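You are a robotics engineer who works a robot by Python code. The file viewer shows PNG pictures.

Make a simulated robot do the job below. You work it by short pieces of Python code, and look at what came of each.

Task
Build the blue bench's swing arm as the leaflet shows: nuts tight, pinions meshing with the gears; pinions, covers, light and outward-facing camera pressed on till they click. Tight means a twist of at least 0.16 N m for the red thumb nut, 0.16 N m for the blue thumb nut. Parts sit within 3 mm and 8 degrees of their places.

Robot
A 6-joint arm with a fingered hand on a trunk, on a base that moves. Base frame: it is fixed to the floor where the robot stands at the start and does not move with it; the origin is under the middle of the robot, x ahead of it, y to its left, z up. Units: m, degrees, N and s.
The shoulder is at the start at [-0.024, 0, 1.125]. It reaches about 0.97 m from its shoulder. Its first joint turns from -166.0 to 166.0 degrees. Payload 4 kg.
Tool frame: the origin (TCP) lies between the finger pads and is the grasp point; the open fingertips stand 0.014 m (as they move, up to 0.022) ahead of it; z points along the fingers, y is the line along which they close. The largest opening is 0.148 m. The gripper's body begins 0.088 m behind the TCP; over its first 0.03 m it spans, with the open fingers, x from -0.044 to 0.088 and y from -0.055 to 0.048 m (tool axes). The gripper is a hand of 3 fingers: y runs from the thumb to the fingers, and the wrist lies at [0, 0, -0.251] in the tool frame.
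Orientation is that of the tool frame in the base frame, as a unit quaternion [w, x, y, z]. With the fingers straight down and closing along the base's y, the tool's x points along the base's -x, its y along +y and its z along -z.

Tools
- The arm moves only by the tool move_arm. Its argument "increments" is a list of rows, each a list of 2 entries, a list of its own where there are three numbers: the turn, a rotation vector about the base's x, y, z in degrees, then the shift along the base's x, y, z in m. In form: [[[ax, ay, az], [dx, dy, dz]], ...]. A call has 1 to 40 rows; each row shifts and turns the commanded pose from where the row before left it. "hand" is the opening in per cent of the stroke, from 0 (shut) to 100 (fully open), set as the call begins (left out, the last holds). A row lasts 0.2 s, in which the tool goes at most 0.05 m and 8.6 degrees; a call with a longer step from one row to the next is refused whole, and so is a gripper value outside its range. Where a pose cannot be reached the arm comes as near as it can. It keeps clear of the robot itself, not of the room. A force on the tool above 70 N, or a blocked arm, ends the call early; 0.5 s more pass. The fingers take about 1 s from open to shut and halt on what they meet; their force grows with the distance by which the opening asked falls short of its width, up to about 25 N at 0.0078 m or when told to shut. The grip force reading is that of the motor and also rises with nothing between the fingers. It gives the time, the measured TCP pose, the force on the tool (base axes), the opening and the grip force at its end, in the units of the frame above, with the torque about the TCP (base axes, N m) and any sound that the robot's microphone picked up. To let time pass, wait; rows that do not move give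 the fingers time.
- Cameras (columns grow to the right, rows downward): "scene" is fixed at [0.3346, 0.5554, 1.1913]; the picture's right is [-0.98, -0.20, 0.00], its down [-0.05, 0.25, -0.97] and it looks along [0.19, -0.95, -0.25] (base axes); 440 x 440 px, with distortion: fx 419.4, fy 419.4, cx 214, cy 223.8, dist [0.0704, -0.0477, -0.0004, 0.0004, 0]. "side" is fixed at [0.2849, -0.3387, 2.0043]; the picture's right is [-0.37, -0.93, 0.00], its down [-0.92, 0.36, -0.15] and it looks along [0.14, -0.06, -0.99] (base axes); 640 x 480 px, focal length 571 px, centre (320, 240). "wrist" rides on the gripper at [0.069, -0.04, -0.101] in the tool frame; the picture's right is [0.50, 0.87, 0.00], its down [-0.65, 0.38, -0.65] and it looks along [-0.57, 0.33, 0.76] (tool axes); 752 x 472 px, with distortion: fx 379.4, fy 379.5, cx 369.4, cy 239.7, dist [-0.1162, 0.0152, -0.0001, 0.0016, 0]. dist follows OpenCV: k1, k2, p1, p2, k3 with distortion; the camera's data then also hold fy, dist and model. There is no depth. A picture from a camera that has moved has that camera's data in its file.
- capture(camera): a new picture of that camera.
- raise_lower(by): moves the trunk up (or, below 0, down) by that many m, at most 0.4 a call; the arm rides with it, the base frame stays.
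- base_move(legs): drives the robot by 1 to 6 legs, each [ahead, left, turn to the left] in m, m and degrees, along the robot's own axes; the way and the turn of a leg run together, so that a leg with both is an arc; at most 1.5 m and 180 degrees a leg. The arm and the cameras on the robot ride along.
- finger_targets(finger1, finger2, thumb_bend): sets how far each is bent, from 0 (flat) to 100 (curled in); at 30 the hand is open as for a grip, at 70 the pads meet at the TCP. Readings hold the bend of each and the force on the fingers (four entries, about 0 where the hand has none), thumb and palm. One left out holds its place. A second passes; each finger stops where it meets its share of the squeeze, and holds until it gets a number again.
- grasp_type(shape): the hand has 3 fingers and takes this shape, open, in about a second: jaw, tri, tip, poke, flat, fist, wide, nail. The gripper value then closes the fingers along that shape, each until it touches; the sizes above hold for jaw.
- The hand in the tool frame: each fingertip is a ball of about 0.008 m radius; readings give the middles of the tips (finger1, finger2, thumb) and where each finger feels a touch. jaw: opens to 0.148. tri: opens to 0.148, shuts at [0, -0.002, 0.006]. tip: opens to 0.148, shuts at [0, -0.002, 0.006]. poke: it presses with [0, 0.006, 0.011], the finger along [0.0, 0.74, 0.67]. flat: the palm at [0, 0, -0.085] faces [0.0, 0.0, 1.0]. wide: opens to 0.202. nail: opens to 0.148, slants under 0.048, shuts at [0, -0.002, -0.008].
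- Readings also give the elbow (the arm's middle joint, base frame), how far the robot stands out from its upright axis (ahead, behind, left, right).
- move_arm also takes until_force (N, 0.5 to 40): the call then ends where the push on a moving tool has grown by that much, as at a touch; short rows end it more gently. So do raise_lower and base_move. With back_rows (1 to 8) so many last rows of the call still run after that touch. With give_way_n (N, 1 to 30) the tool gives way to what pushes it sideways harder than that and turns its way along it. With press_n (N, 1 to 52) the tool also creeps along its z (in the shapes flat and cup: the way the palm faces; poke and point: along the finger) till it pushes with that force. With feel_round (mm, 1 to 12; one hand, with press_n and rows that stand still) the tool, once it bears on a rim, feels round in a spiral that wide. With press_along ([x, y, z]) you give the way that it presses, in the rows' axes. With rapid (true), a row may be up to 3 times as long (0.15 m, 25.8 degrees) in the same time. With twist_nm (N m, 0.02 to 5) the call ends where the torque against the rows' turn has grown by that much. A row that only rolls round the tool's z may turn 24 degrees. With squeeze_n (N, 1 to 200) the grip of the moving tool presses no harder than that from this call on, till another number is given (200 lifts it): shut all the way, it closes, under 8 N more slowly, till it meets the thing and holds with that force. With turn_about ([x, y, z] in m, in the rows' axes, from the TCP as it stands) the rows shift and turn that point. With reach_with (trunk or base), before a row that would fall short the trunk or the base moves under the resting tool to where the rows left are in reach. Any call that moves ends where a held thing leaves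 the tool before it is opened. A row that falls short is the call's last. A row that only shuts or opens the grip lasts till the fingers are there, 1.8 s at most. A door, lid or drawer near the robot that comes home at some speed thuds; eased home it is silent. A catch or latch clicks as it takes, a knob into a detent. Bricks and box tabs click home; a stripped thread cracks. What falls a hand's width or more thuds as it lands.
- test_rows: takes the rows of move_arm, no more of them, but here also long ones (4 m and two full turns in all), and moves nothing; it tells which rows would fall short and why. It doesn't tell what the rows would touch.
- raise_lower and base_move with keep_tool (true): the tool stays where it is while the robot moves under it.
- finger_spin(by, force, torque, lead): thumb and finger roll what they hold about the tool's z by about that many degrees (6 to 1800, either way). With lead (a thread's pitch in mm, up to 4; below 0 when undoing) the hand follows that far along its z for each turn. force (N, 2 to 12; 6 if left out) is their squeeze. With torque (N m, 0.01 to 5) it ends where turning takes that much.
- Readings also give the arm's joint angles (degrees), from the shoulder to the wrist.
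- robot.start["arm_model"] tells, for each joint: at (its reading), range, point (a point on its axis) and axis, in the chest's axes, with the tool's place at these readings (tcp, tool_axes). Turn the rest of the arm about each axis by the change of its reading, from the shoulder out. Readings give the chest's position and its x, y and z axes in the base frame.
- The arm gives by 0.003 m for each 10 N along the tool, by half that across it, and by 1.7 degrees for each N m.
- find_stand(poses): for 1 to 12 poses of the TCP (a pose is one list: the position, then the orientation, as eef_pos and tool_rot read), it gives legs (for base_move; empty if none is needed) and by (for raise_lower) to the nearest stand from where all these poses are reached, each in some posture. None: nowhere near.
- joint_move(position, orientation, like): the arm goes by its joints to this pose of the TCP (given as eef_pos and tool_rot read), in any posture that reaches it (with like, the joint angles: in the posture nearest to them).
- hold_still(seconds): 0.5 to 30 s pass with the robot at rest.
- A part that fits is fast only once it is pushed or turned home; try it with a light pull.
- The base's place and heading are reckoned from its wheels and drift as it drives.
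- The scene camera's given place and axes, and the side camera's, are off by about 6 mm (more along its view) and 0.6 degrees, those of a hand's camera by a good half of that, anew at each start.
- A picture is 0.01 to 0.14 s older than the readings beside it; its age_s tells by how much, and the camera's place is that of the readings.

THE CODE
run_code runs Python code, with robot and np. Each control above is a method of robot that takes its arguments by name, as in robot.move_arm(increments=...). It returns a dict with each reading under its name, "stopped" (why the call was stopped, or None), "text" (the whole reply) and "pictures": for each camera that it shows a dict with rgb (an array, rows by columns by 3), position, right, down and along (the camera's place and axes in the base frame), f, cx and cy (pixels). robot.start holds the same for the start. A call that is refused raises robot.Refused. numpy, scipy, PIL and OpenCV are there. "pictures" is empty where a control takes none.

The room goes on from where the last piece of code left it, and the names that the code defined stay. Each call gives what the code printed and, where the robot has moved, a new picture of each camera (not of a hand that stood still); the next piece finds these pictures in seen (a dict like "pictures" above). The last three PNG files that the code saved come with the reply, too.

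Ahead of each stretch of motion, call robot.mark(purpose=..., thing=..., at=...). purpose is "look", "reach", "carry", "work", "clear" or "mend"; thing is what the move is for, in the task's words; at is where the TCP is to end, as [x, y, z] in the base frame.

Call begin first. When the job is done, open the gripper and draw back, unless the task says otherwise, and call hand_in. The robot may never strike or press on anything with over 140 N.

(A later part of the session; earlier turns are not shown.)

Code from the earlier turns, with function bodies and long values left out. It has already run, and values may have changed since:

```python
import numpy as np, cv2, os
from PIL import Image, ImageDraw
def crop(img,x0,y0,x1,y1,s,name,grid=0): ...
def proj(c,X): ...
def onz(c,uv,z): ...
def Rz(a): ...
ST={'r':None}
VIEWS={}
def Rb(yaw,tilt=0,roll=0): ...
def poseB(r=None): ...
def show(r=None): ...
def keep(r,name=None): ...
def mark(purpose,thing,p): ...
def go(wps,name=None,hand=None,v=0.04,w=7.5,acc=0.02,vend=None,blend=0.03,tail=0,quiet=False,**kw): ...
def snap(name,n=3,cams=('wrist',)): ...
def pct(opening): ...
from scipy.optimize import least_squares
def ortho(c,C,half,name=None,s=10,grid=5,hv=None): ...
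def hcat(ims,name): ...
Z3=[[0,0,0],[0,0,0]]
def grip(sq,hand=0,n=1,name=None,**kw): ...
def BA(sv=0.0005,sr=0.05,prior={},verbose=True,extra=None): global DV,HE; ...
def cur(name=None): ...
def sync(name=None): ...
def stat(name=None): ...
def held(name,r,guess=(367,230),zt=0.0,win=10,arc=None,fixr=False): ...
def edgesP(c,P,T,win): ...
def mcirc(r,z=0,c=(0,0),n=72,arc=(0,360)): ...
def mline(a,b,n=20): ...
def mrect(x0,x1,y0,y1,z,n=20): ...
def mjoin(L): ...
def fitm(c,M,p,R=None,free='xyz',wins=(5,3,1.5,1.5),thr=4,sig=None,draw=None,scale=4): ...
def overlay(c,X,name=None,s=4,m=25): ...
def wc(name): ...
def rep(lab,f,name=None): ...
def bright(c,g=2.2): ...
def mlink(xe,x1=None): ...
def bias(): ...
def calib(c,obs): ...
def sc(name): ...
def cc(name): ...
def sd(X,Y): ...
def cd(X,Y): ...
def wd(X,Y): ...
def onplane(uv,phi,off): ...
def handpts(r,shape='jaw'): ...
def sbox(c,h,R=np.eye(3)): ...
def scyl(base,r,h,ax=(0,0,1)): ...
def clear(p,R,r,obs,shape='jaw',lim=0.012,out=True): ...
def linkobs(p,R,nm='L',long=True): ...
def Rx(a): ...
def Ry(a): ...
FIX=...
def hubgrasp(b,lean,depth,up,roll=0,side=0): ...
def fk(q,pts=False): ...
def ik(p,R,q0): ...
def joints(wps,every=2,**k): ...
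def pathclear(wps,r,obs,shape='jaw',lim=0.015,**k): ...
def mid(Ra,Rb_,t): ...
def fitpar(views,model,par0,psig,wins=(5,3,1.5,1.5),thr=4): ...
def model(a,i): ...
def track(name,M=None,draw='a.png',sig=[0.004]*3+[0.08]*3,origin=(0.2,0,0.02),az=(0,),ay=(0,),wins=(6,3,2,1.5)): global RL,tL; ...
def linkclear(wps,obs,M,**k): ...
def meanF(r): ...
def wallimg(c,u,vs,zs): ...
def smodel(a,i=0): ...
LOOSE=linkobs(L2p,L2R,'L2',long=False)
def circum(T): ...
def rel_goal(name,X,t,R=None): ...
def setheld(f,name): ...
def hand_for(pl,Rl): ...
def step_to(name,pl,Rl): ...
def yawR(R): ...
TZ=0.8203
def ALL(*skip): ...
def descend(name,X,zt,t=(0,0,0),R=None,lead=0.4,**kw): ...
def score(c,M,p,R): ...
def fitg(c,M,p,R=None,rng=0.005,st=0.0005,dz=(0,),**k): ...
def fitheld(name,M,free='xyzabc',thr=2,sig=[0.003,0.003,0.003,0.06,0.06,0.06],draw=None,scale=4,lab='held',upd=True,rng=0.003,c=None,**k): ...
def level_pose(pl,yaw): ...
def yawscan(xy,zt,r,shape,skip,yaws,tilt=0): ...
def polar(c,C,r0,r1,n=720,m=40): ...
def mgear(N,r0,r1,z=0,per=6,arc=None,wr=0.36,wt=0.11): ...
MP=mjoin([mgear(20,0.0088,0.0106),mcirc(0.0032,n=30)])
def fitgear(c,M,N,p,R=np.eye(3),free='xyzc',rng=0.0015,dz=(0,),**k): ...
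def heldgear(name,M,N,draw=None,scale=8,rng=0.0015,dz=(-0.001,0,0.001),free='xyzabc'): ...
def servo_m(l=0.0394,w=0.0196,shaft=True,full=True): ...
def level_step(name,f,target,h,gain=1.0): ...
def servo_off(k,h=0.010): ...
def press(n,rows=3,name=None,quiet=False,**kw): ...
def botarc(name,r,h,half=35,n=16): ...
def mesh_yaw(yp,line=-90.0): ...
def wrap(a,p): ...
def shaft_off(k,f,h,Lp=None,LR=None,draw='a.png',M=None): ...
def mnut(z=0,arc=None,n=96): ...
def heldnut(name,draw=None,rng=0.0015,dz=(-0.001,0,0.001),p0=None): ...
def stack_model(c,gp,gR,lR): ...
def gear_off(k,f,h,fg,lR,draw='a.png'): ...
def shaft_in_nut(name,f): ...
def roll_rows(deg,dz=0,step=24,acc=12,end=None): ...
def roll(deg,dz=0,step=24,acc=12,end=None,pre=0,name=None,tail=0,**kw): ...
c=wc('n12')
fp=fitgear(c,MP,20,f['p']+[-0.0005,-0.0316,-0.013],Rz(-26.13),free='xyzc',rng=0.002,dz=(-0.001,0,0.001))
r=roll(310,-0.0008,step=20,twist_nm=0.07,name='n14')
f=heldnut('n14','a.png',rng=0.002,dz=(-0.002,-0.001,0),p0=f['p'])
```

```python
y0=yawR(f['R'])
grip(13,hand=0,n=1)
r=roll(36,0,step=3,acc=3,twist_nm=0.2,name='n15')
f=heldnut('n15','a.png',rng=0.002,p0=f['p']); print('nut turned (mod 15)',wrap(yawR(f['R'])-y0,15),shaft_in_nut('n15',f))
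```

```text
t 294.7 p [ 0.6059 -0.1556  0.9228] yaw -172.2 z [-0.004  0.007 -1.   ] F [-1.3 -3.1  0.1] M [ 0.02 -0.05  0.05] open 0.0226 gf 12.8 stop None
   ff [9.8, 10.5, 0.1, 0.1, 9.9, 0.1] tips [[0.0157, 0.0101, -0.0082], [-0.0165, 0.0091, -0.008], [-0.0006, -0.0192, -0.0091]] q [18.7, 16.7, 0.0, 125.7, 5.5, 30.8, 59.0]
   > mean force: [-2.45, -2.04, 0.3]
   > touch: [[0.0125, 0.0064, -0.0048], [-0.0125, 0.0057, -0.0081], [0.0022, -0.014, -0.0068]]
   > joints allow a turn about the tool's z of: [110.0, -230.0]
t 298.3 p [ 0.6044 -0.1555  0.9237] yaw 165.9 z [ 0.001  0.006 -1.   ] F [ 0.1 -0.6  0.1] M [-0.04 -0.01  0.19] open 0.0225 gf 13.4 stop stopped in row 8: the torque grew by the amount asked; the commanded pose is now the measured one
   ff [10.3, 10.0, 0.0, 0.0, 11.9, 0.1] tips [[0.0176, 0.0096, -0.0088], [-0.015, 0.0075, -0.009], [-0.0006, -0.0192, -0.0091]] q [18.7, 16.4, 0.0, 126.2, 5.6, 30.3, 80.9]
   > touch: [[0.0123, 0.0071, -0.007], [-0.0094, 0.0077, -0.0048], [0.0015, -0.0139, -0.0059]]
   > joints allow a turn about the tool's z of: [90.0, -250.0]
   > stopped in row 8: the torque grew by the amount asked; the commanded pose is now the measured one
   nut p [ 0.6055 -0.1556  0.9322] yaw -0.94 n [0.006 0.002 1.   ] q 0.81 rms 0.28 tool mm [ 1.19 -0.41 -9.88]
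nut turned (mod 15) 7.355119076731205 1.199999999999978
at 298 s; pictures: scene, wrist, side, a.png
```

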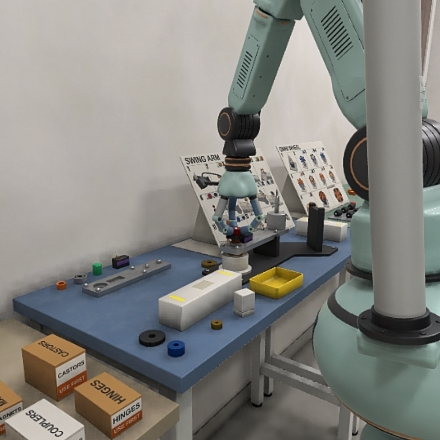

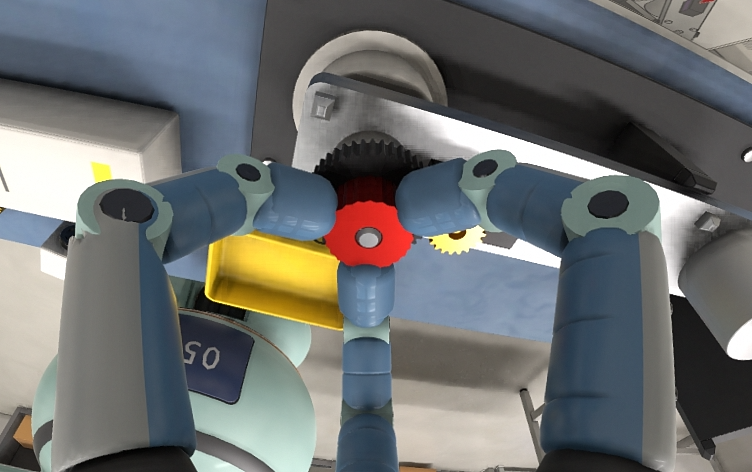

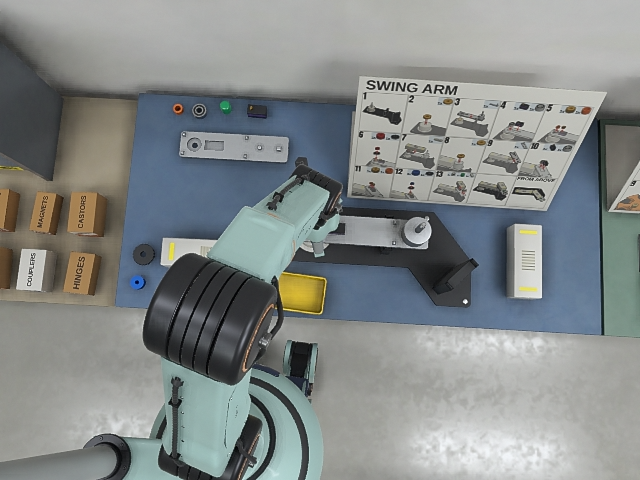

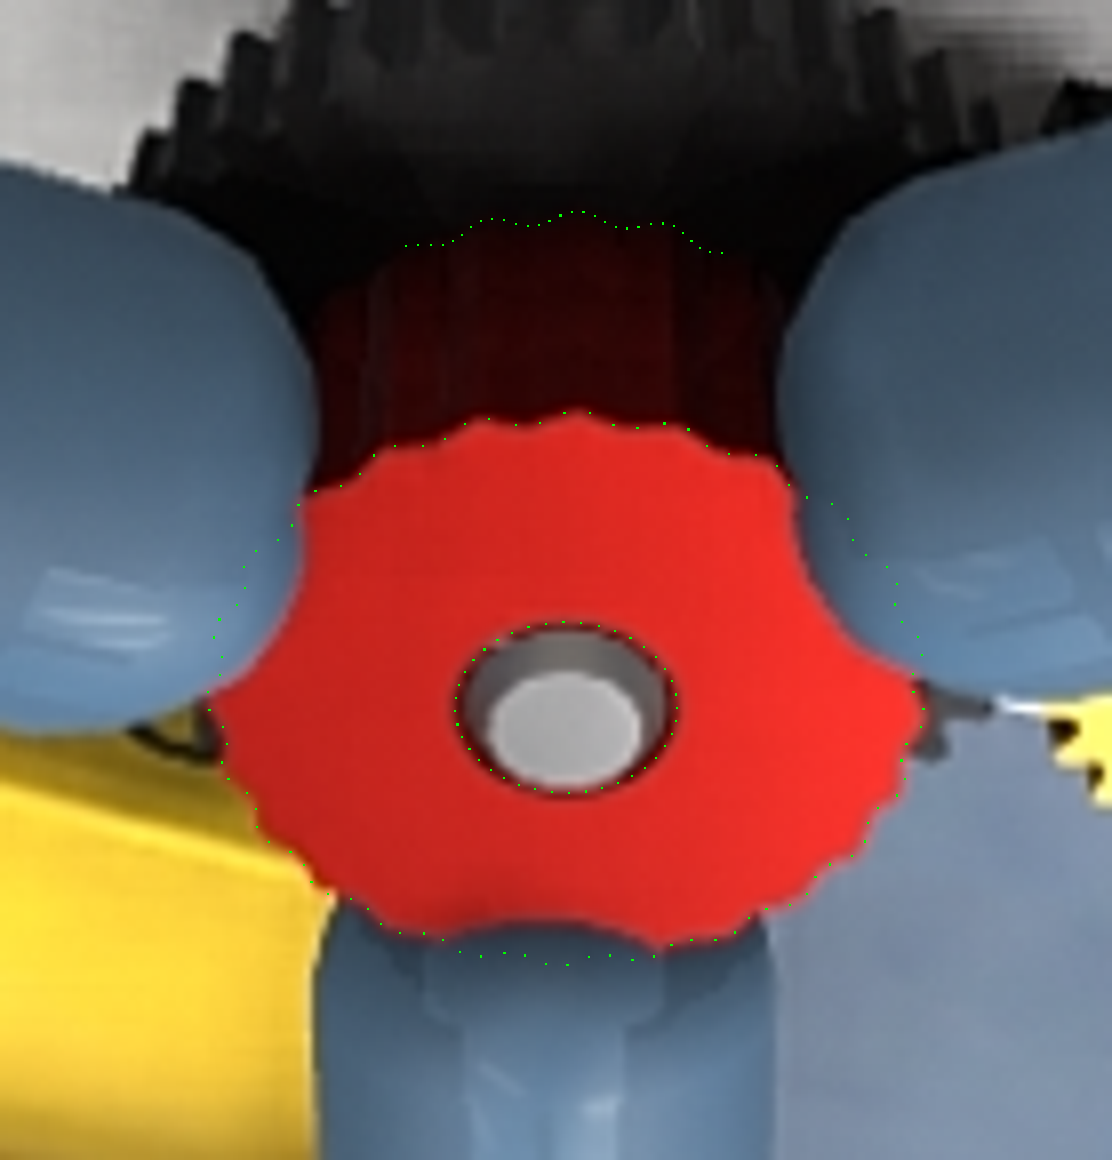

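```python
y0=yawR(f['R'])
r=roll(7,0,step=1.5,acc=1.5,twist_nm=0.08,name='n16',tail=1)
f=heldnut('n16',rng=0.002,p0=f['p']); print('nut turned (mod 15)',wrap(yawR(f['R'])-y0,15))
c=wc('n16'); Image.fromarray(c['rgb']).resize((1504,944),Image.BICUBIC).save('a.png')
```

```text
t 299.3 p [ 0.6044 -0.1554  0.9237] yaw 164.2 z [ 0.004  0.004 -1.   ] F [ 0.4  1.  -0.8] M [-0.03 -0.03  0.17] open 0.022 gf 12.9 stop stopped in row 3: the torque grew by the amount asked; the commanded pose is now the measured one
   ff [10.9, 9.6, 0.0, 0.1, 11.3, 0.0] tips [[0.0183, 0.0084, -0.0085], [-0.015, 0.0075, -0.009], [-0.0006, -0.0192, -0.0091]] q [18.7, 16.3, 0.0, 126.4, 5.4, 30.1, 82.8]
   > touch: [[0.0118, 0.0087, -0.0075], [-0.0094, 0.0074, -0.0044], [0.0016, -0.0136, -0.0059]]
   > joints allow a turn about the tool's z of: [90.0, -250.0]
   > stopped in row 3: the torque grew by the amount asked; the commanded pose is now the measured one
   nut p [ 0.6061 -0.1554  0.9325] yaw -2.18 n [0.007 0.003 1.   ] q 0.83 rms 0.28 tool mm [ 1.36 -0.36 -9.89]
nut turned (mod 15) -1.2418193470973957
at 299 s; pictures: scene, wrist, side, a.png
```

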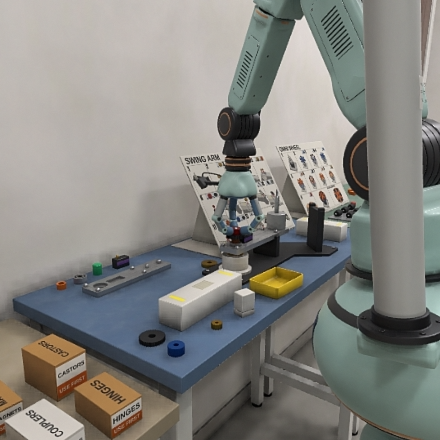

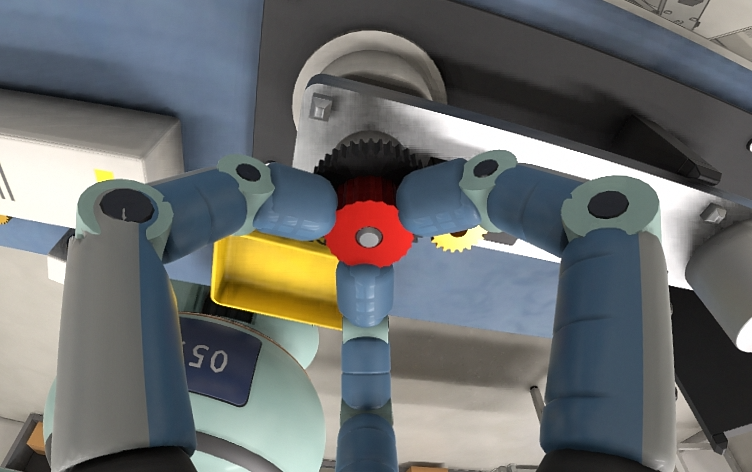

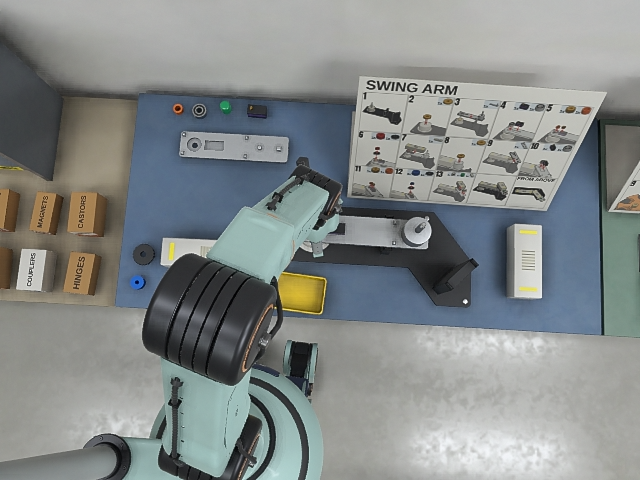

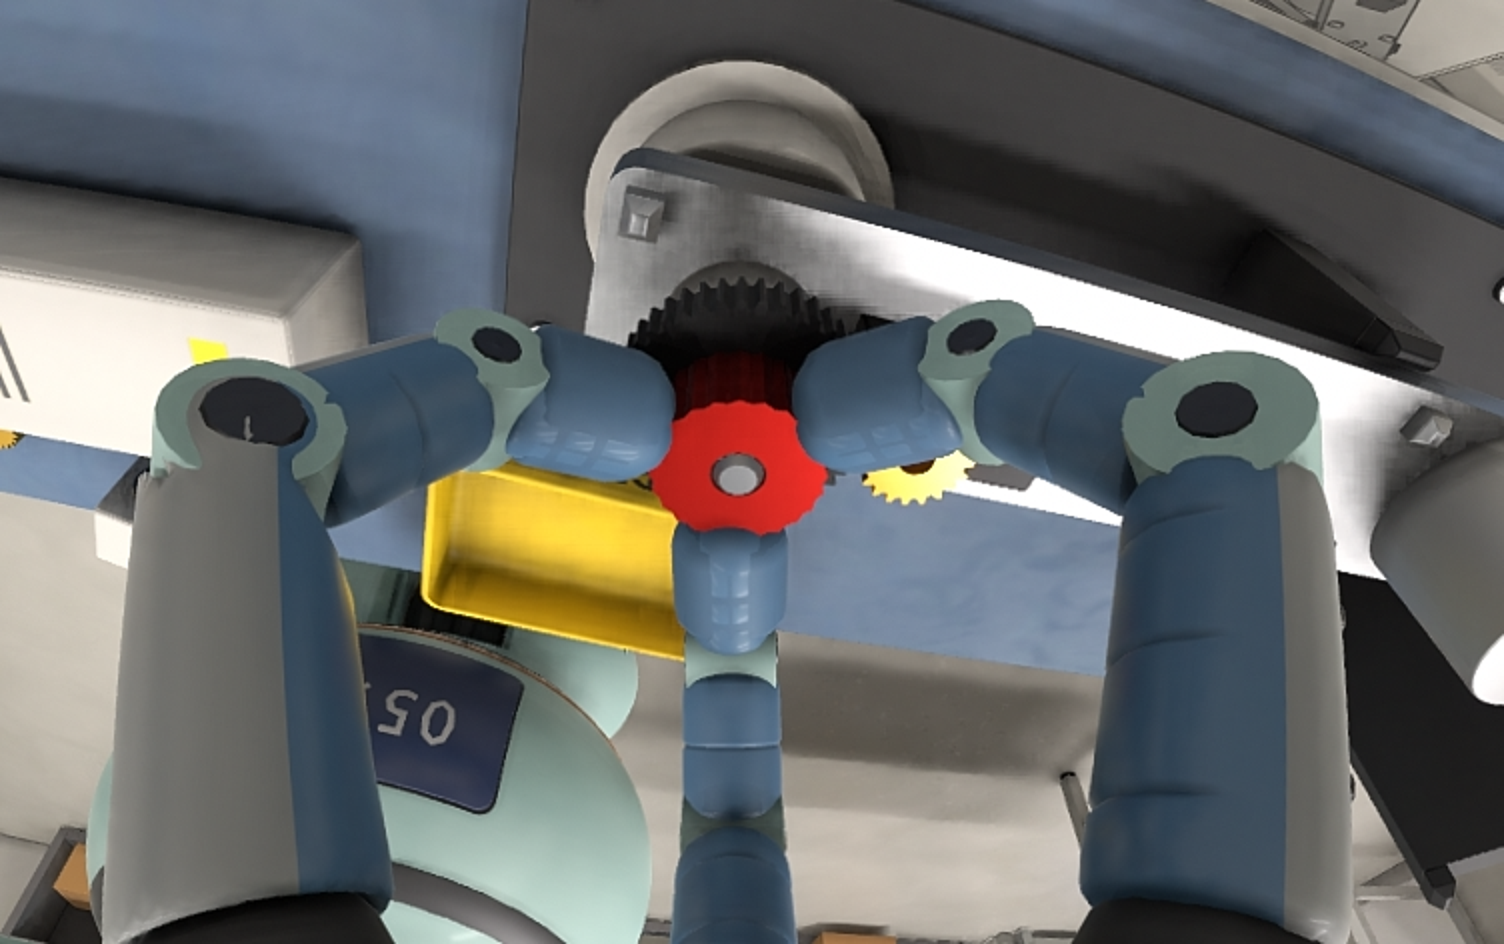

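```python
FIX['nut1']=scyl([0.6067,-0.1560,0.918],0.014,0.0157); LOOSE.pop('red')
def mbox(l,w,h,cam_local,top=True,ch=0.0):
    "origin at the middle of the bottom face; only edges seen from cam_local"
    L=[mrect(-l/2+ch,l/2-ch,-w/2+ch,w/2-ch,h,24)] if top else []
    vis={(1,0):cam_local[0]>l/2,(-1,0):cam_local[0]<-l/2,(0,1):cam_local[1]>w/2,(0,-1):cam_local[1]<-w/2}
    for (a,b),v in vis.items():
        if v: L.append(mline((a*l/2,-w/2,0),(a*l/2,w/2,0),14) if a else mline((-l/2,b*w/2,0),(l/2,b*w/2,0),24))
    for a in(1,-1):
        for b in(1,-1):
            if vis[a,0]!=vis[0,b]: L.append(mline((a*l/2,b*w/2,0),(a*l/2,b*w/2,h),10))
    return mjoin(L)
ims=[]
for k in['n8','n12','n14','n16']: ims.append(crop(VIEWS[k]['wrist']['rgb'],0,0,420,472,1.8,None))
hcat(ims[:2],'a.png'); hcat(ims[2:],'b.png')
crop(VIEWS['p2']['wrist']['rgb'],200,200,560,472,4,'c.png',grid=20)
```

```text
at 299 s; pictures: a.png, b.png, c.png
```

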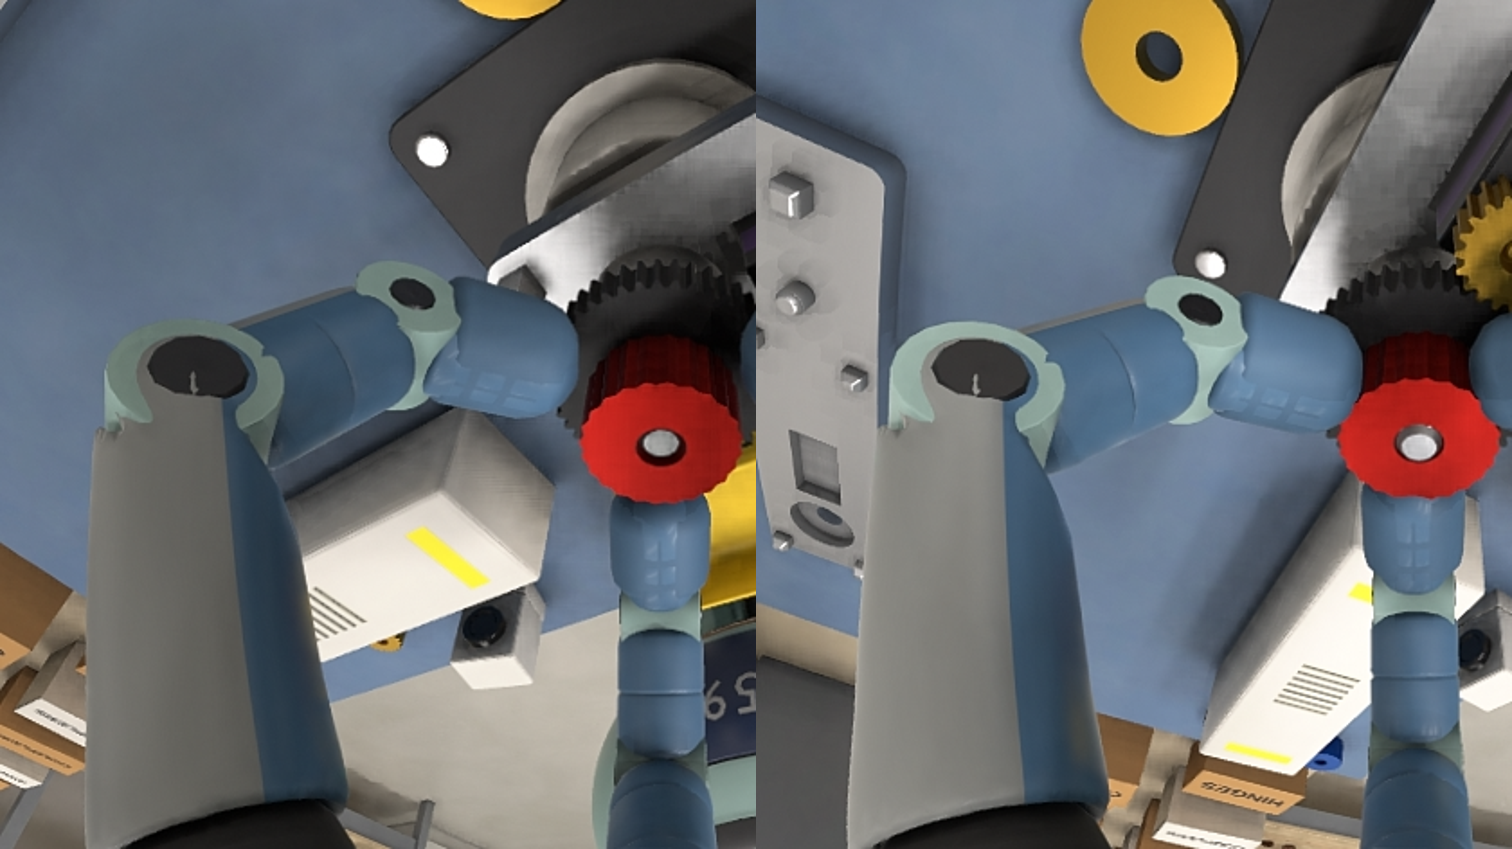

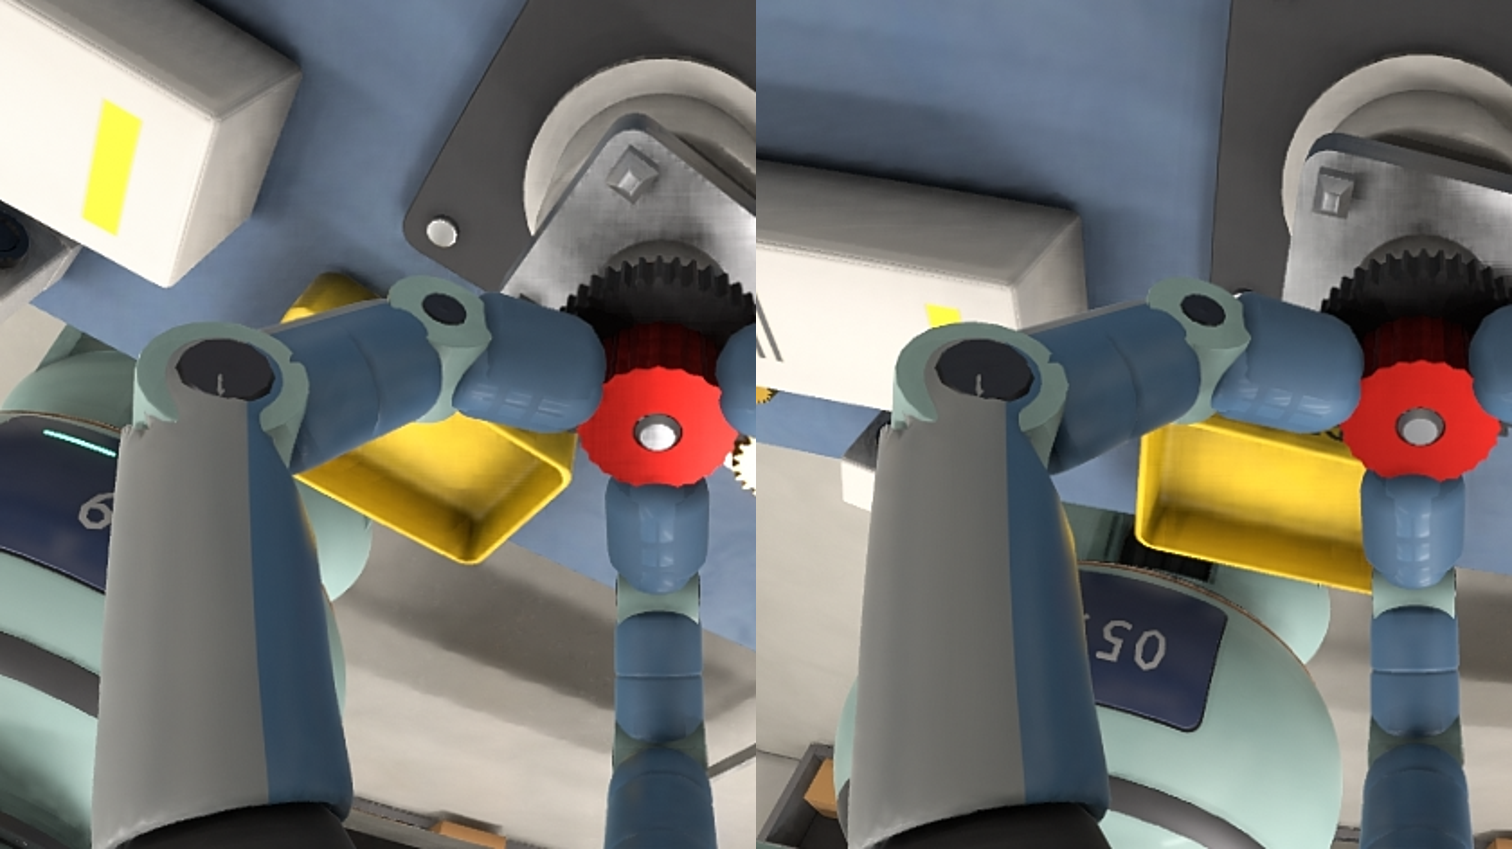

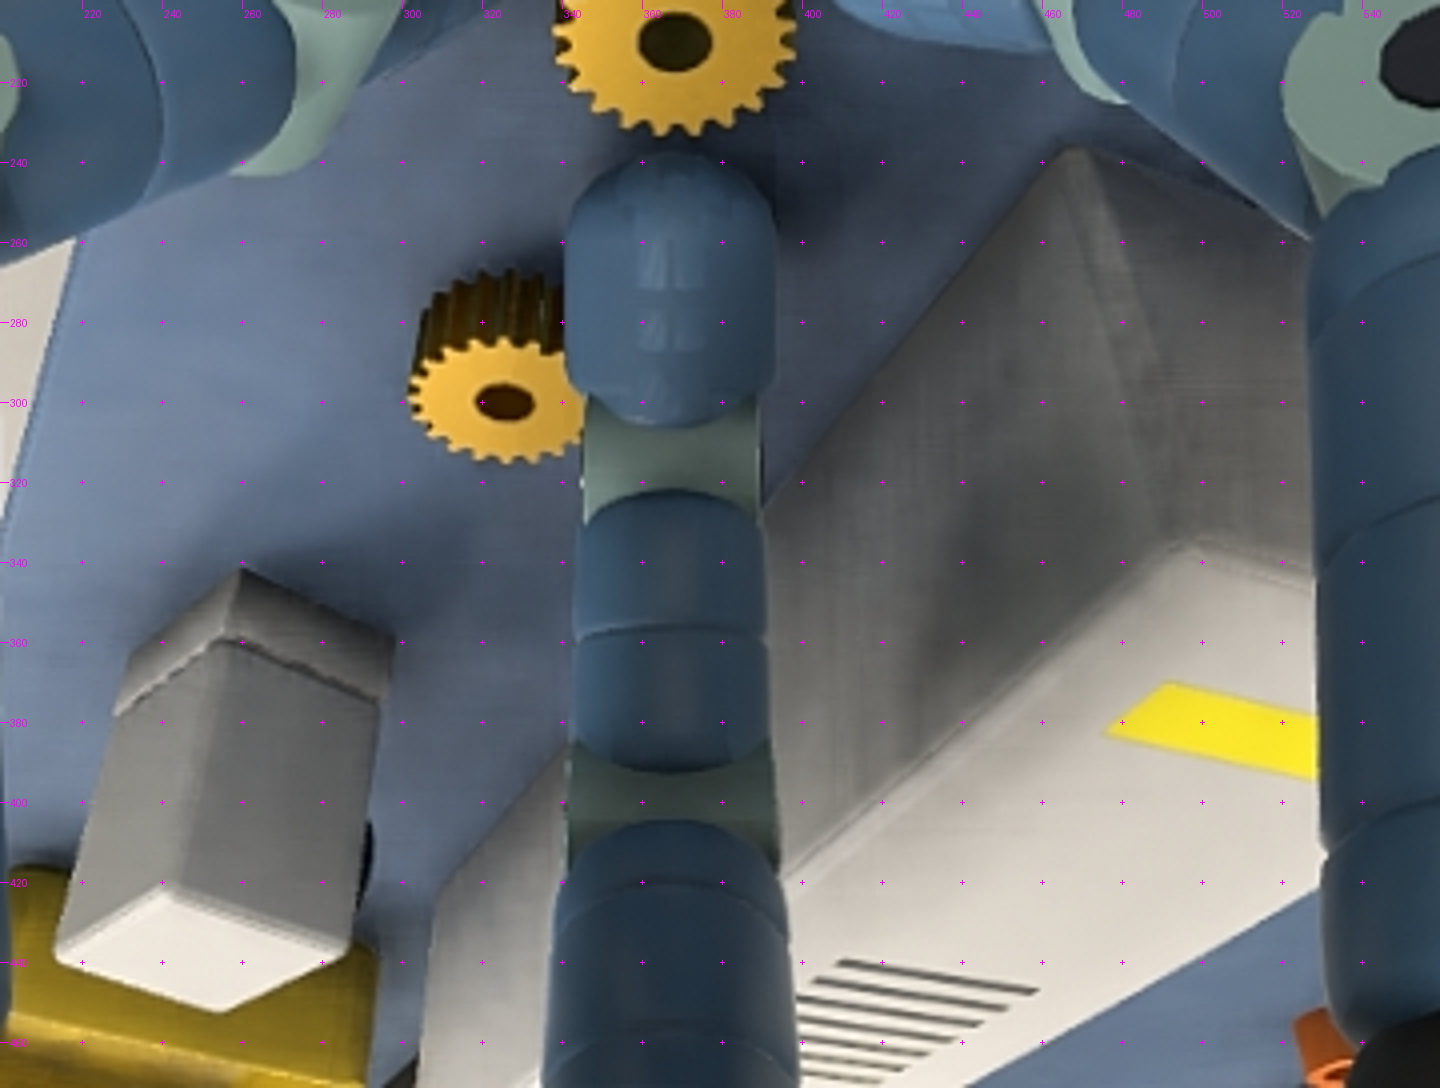

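```python
c=wc('n14'); print('bottom',onz(c,np.array([(301,72),(251,218)])/1.8-0.2,TZ))
for h in(0.044,0.048,0.052): print(h,onz(c,np.array([(216,121),(170,287),(103,99),(141,119),(117,234),(82,219)])/1.8-0.2,TZ+h)[:,:2].round(4).tolist())
c=wc('p2'); print('bottom',onz(c,np.array([(468,235.5),(308.5,421)]),TZ-0.001))
for h in(0.044,0.048,0.052): print(h,onz(c,np.array([(497,335),(491.5,369.5),(475.5,383),(409,440),(459,447)]),TZ-0.001+h)[:,:2].round(4).tolist())
```

```text
bottom [[ 0.5736 -0.0519  0.8203]
 [ 0.5206 -0.054   0.8203]]
0.044 [[0.572, -0.0509], [0.5184, -0.0523], [0.5609, -0.0245], [0.5616, -0.0342], [0.526, -0.0353], [0.5246, -0.0255]]
0.048 [[0.5744, -0.0524], [0.5222, -0.0538], [0.5637, -0.0266], [0.5643, -0.0362], [0.5296, -0.0372], [0.5282, -0.0276]]
0.052 [[0.5768, -0.0539], [0.526, -0.0552], [0.5664, -0.0288], [0.567, -0.0381], [0.5332, -0.0391], [0.5318, -0.0297]]
bottom [[ 0.519   0.1416  0.8193]
 [ 0.5208 -0.0526  0.8193]]
0.044 [[0.5227, 0.138], [0.5351, 0.1198], [0.5358, 0.1092], [0.5415, 0.0489], [0.5704, 0.0502]]
0.048 [[0.518, 0.1422], [0.5297, 0.125], [0.5304, 0.115], [0.5357, 0.0581], [0.563, 0.0594]]
0.052 [[0.5133, 0.1464], [0.5243, 0.1302], [0.5249, 0.1208], [0.53, 0.0674], [0.5556, 0.0686]]
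at 299 s; pictures: none, as the robot has not moved
```

```python
def mcover(a,cl,stripes=True):
    l,w,h,s0,s1,sw=a; L=[]; rc=0.0008
    vis={(1,0):cl[0]>l/2,(-1,0):cl[0]<-l/2,(0,1):cl[1]>w/2,(0,-1):cl[1]<-w/2}
    for (p,q),v in vis.items():
        z,e=(0,0) if v else (h-rc*0.7,rc*0.7)
        L.append(mline((p*(l/2-e),-w/2+0.002,z),(p*(l/2-e),w/2-0.002,z),20) if p else mline((-l/2+0.002,q*(w/2-e),z),(l/2-0.002,q*(w/2-e),z),40))
    for p in(1,-1):
        for q in(1,-1):
            if vis[p,0]!=vis[0,q]: L.append(mline((p*(l/2-rc),q*(w/2-rc),0),(p*(l/2-rc),q*(w/2-rc),h-0.002),12))
    if stripes:
        for s in(1,-1): L.append(mrect(s*(l/2-s0),s*(l/2-s1),-sw/2,sw/2,h,8))
    return mjoin(L)
def jointfit(cams,model,a0,asig,p0,yaw0,wins=(4,2.5,1.5,1.5),thr=3,sv=0.001,zs=0.0007):
    k=len(a0); n=len(cams); x=np.r_[a0,p0,yaw0,np.zeros(3*n)]; x0=x.copy()
    cl=[Rz(yaw0).T@(c['position']-p0) for c in cams]
    def geo(x,i):
        P,T=model(x[:k],cl[i]); R=Rz(x[k+3]); return P@R.T+x[k:k+3]+x[k+4+3*i:k+7+3*i],T@R.T
    for win in wins:
        E=[edgesP(c,*geo(x,i),win) for i,c in enumerate(cams)]
        def f(x):
            o=[0.3*(x[:k]-a0)/asig,[0.3*(x[k+2]-p0[2])/zs],0.3*x[k+4:]/sv*3]
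            for i,c in enumerate(cams):
                e,nn,g=E[i]; ok=g>thr; o.append(((proj(c,geo(x,i)[0][ok])-e[ok])*nn[ok]).sum(1))
            return np.concatenate(o)
        for s_ in(max(0.4,win/3),0.4): x=least_squares(f,x,loss='cauchy',f_scale=s_,x_scale=np.r_[[1e-3]*(k+3),0.5,[1e-3]*(3*n)]).x
    return x[:k],x[k:k+3],x[k+3],x[k+4:].reshape(-1,3),[geo(x,i)[0] for i in range(n)]
ks=['p1','p2','p5','n8','n10','n12','n14','n16']; cams=[wc(k) for k in ks]
a,pC,yC,dv,G=jointfit(cams,mcover,np.array([0.1965,0.056,0.047,0.017,0.027,0.0345]),np.array([0.003]*6),np.array([0.5475,0.0445,0.8198]),-89.3)
print(a*1000,pC,yC); print((dv*1000).round(1))
def ov(c,X,s=2):
    uv=proj(c,X); ok=(uv[:,0]>0)&(uv[:,0]<752)&(uv[:,1]>0)&(uv[:,1]<472)&(((X-c['position'])@c['along'])>0.02); return overlay(c,X[ok],None,s,15)
hcat([ov(cams[i],G[i],2.5) for i in(1,3)],'a.png'); hcat([ov(cams[i],G[i],3) for i in(5,6)],'b.png')
```

```text
[197.1551  55.1719  47.8647  16.3479  25.8137  34.1556] [0.5456 0.0455 0.8215] -88.97475479515475
[[ 1.8 -0.2  0.2]
 [ 0.1  0.1 -0. ]
 [-0.2  0.2  0.5]
 [-0.9 -0.  -0.6]
 [-0.1  0.1  1.1]
 [ 1.4 -0.8  0.4]
 [ 0.2 -0.1 -0.7]
 [-0.1  0.2 -0.7]]
at 299 s; pictures: a.png, b.png
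```

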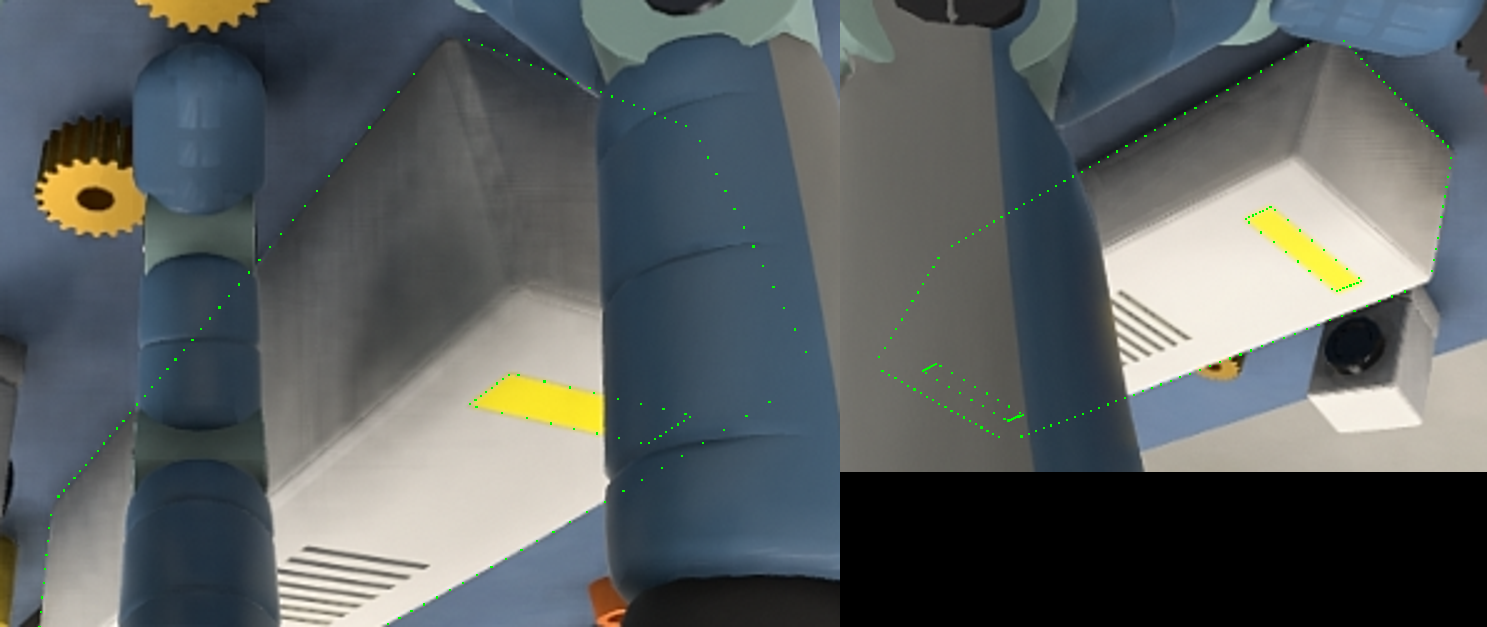

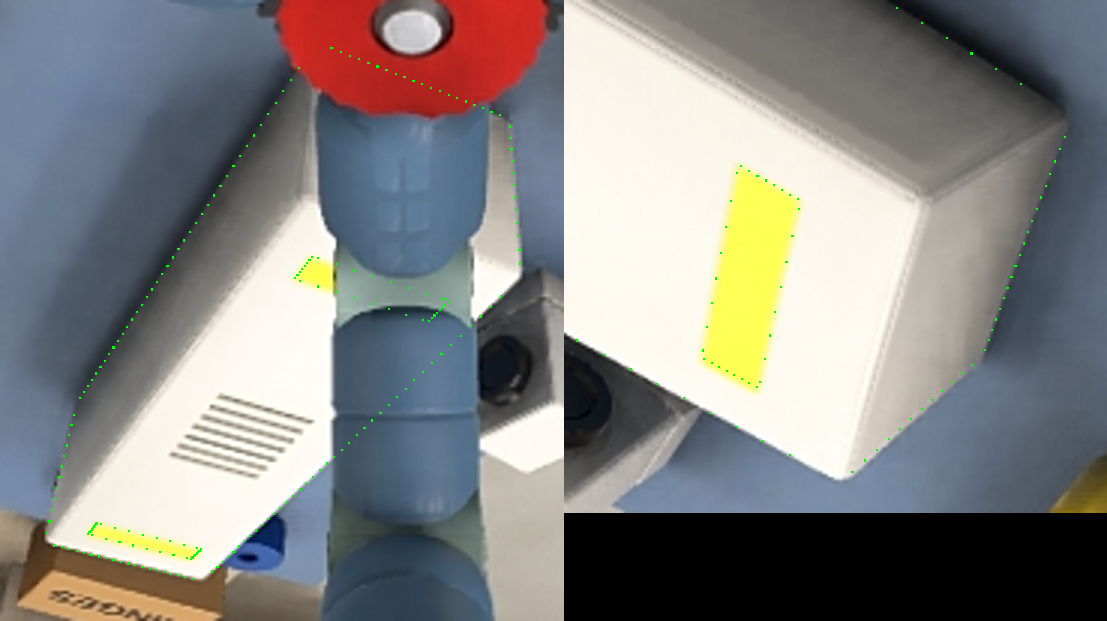

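```python
AC=a.copy(); LOOSE['cover']=sbox([pC[0],pC[1],TZ+0.024],[0.099,0.028,0.024],Rz(yC))
ST['cmd']=((cur('n16')[0]+poseB()[0])/2,Rb(164.2)); pc,Rc_=ST['cmd']
top=np.array([0.598,-0.135,0.968])
wps=[(pc+[0,0,0.02],None),(top,Rb(-172))]
pathclear(wps,0.025,ALL('nut1'),'nail',lim=0.01)
mark('clear','red thumb nut',top)
grip(13,hand=pct(0.034),n=1,name='n17')
go(wps,'n18',v=0.025,acc=0.012,blend=0.008)
c=wc('n18'); Image.fromarray(c['rgb']).resize((1504,944),Image.BICUBIC).save('a.png')
```

```text
path gearA1 f1tip 5.0 [ 0.605 -0.155  0.923]
   path pinA f1tip 7.4 [ 0.605 -0.155  0.923]
   path sh1 f1tip 9.7 [ 0.605 -0.155  0.923]
t 300.4 p [ 0.6043 -0.1554  0.9237] yaw 163.7 z [ 0.002  0.004 -1.   ] F [-0.2 -0.3  0.4] M [ 0.02 -0.01 -0.01] open 0.0339 gf 0.0 stop None
   ff [0.0, 0.0, 0.0, 0.0, 0.0, 0.0] tips [[0.0217, 0.012, -0.0081], [-0.0218, 0.0115, -0.0083], [-0.0001, -0.0247, -0.0089]] q [18.7, 16.3, 0.0, 126.3, 5.5, 30.2, 83.0]
   > mean force: [0.01, 0.33, 0.15]
   > joints allow a turn about the tool's z of: [90.0, -250.0]
t 302.0 p [ 0.5986 -0.1358  0.9669] yaw -172.6 z [ 0.002  0.007 -1.   ] F [ 0.1  0.4 -0.1] M [-0.01 -0.02 -0.03] open 0.0343 gf 0.0 stop None
   ff [0.0, 0.0, 0.0, 0.0, 0.0, 0.1] tips [[0.0217, 0.012, -0.0081], [-0.0218, 0.0115, -0.0083], [-0.0001, -0.0247, -0.0089]] q [16.4, 9.2, 0.0, 127.1, 4.4, 36.4, 62.9]
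   > joints allow a turn about the tool's z of: [110.0, -230.0]
   read-cmd mm [ 0.6 -0.8 -1.1]
at 302 s; pictures: scene, wrist, side, a.png
```

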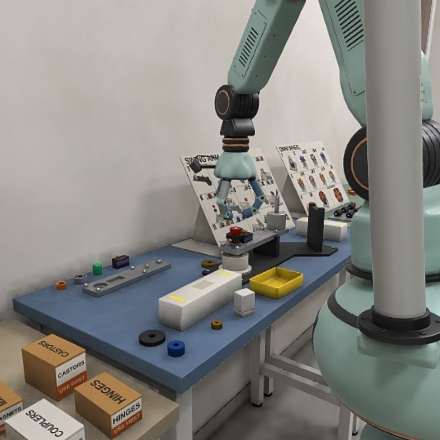

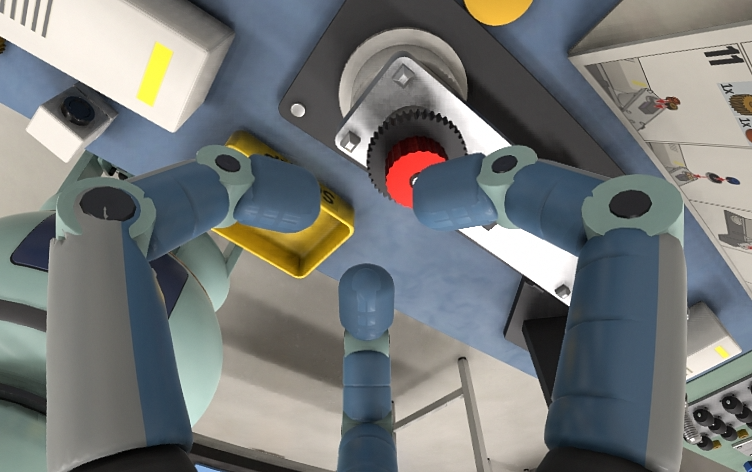

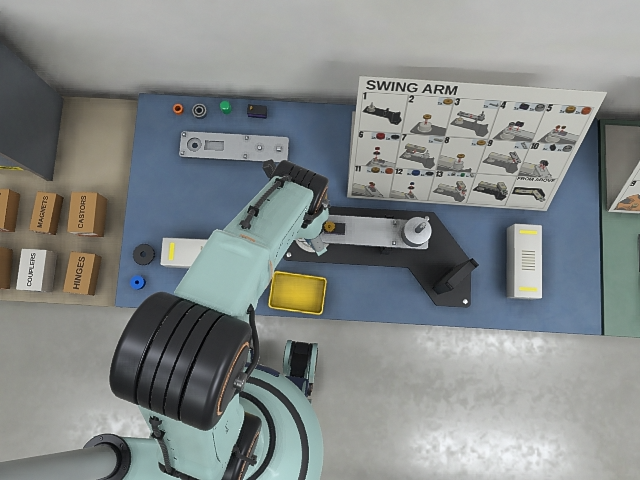

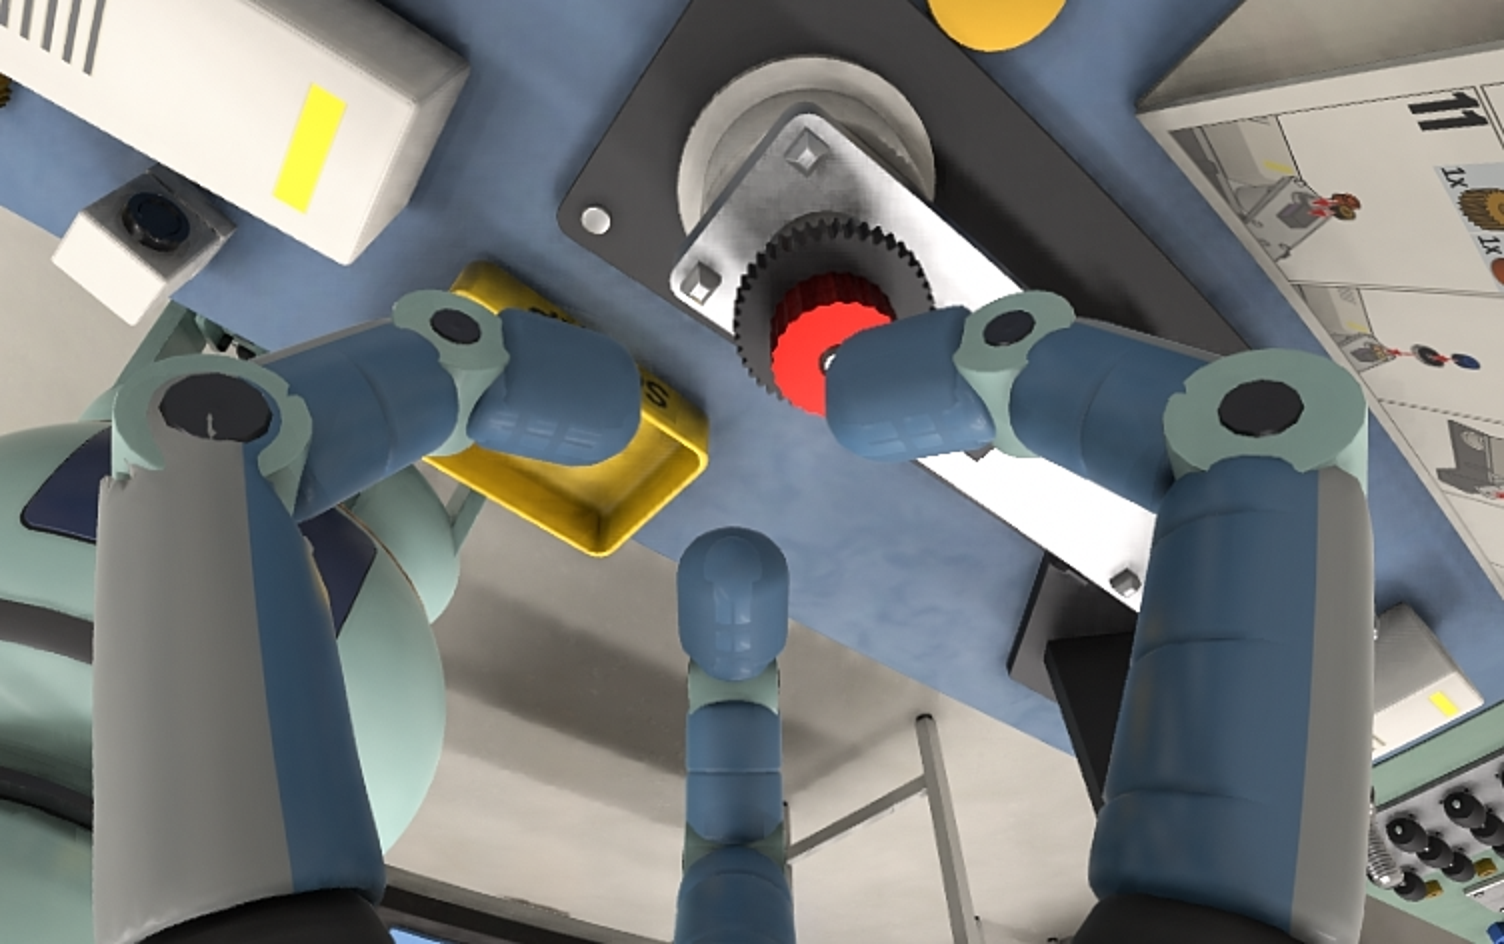

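```python
mark('reach','long cover',[0.559,0.0455,0.860])
r=robot.grasp_type(shape='jaw'); keep(r); snap('n19',4,('wrist','side','scene'))
c=wc('n19')
fg=fitgear(c,mgear(44,0.0208,0.0226),44,[0.6072,-0.1563,0.918],free='xyzc',rng=0.002,dz=(-0.001,0,0.001),thr=2,draw=True,scale=6); rep('gear',fg)
fp=fitgear(c,MP,20,fg['p']+[-0.0005,-0.032,0.002],Rz(-26.13),free='xyzc',rng=0.002,draw=True,scale=6); rep('pinion',fp); d=fp['p']-fg['p']; print(d*1000)
ln=np.degrees(np.arctan2(d[1],d[0])); print('phase err',wrap(mesh_yaw(yawR(fp['R']),ln)-yawR(fg['R']),360/44))
hcat([fg['im'],fp['im']],'a.png')
ortho(c,[0.607,-0.175,0.919],0.035,'b.png',s=12,grid=0,hv=0.055)
```

```text
gear p [ 0.6078 -0.1555  0.9203] yaw -2.33 n [0. 0. 1.] q 0.72 rms 0.30
   pinion p [ 0.6082 -0.1864  0.9228] yaw -26.16 n [0. 0. 1.] q 0.94 rms 0.25
[  0.3925 -30.9556   2.4698]
phase err 3.000080795840362
at 303 s; pictures: scene, wrist, side, a.png, b.png
```

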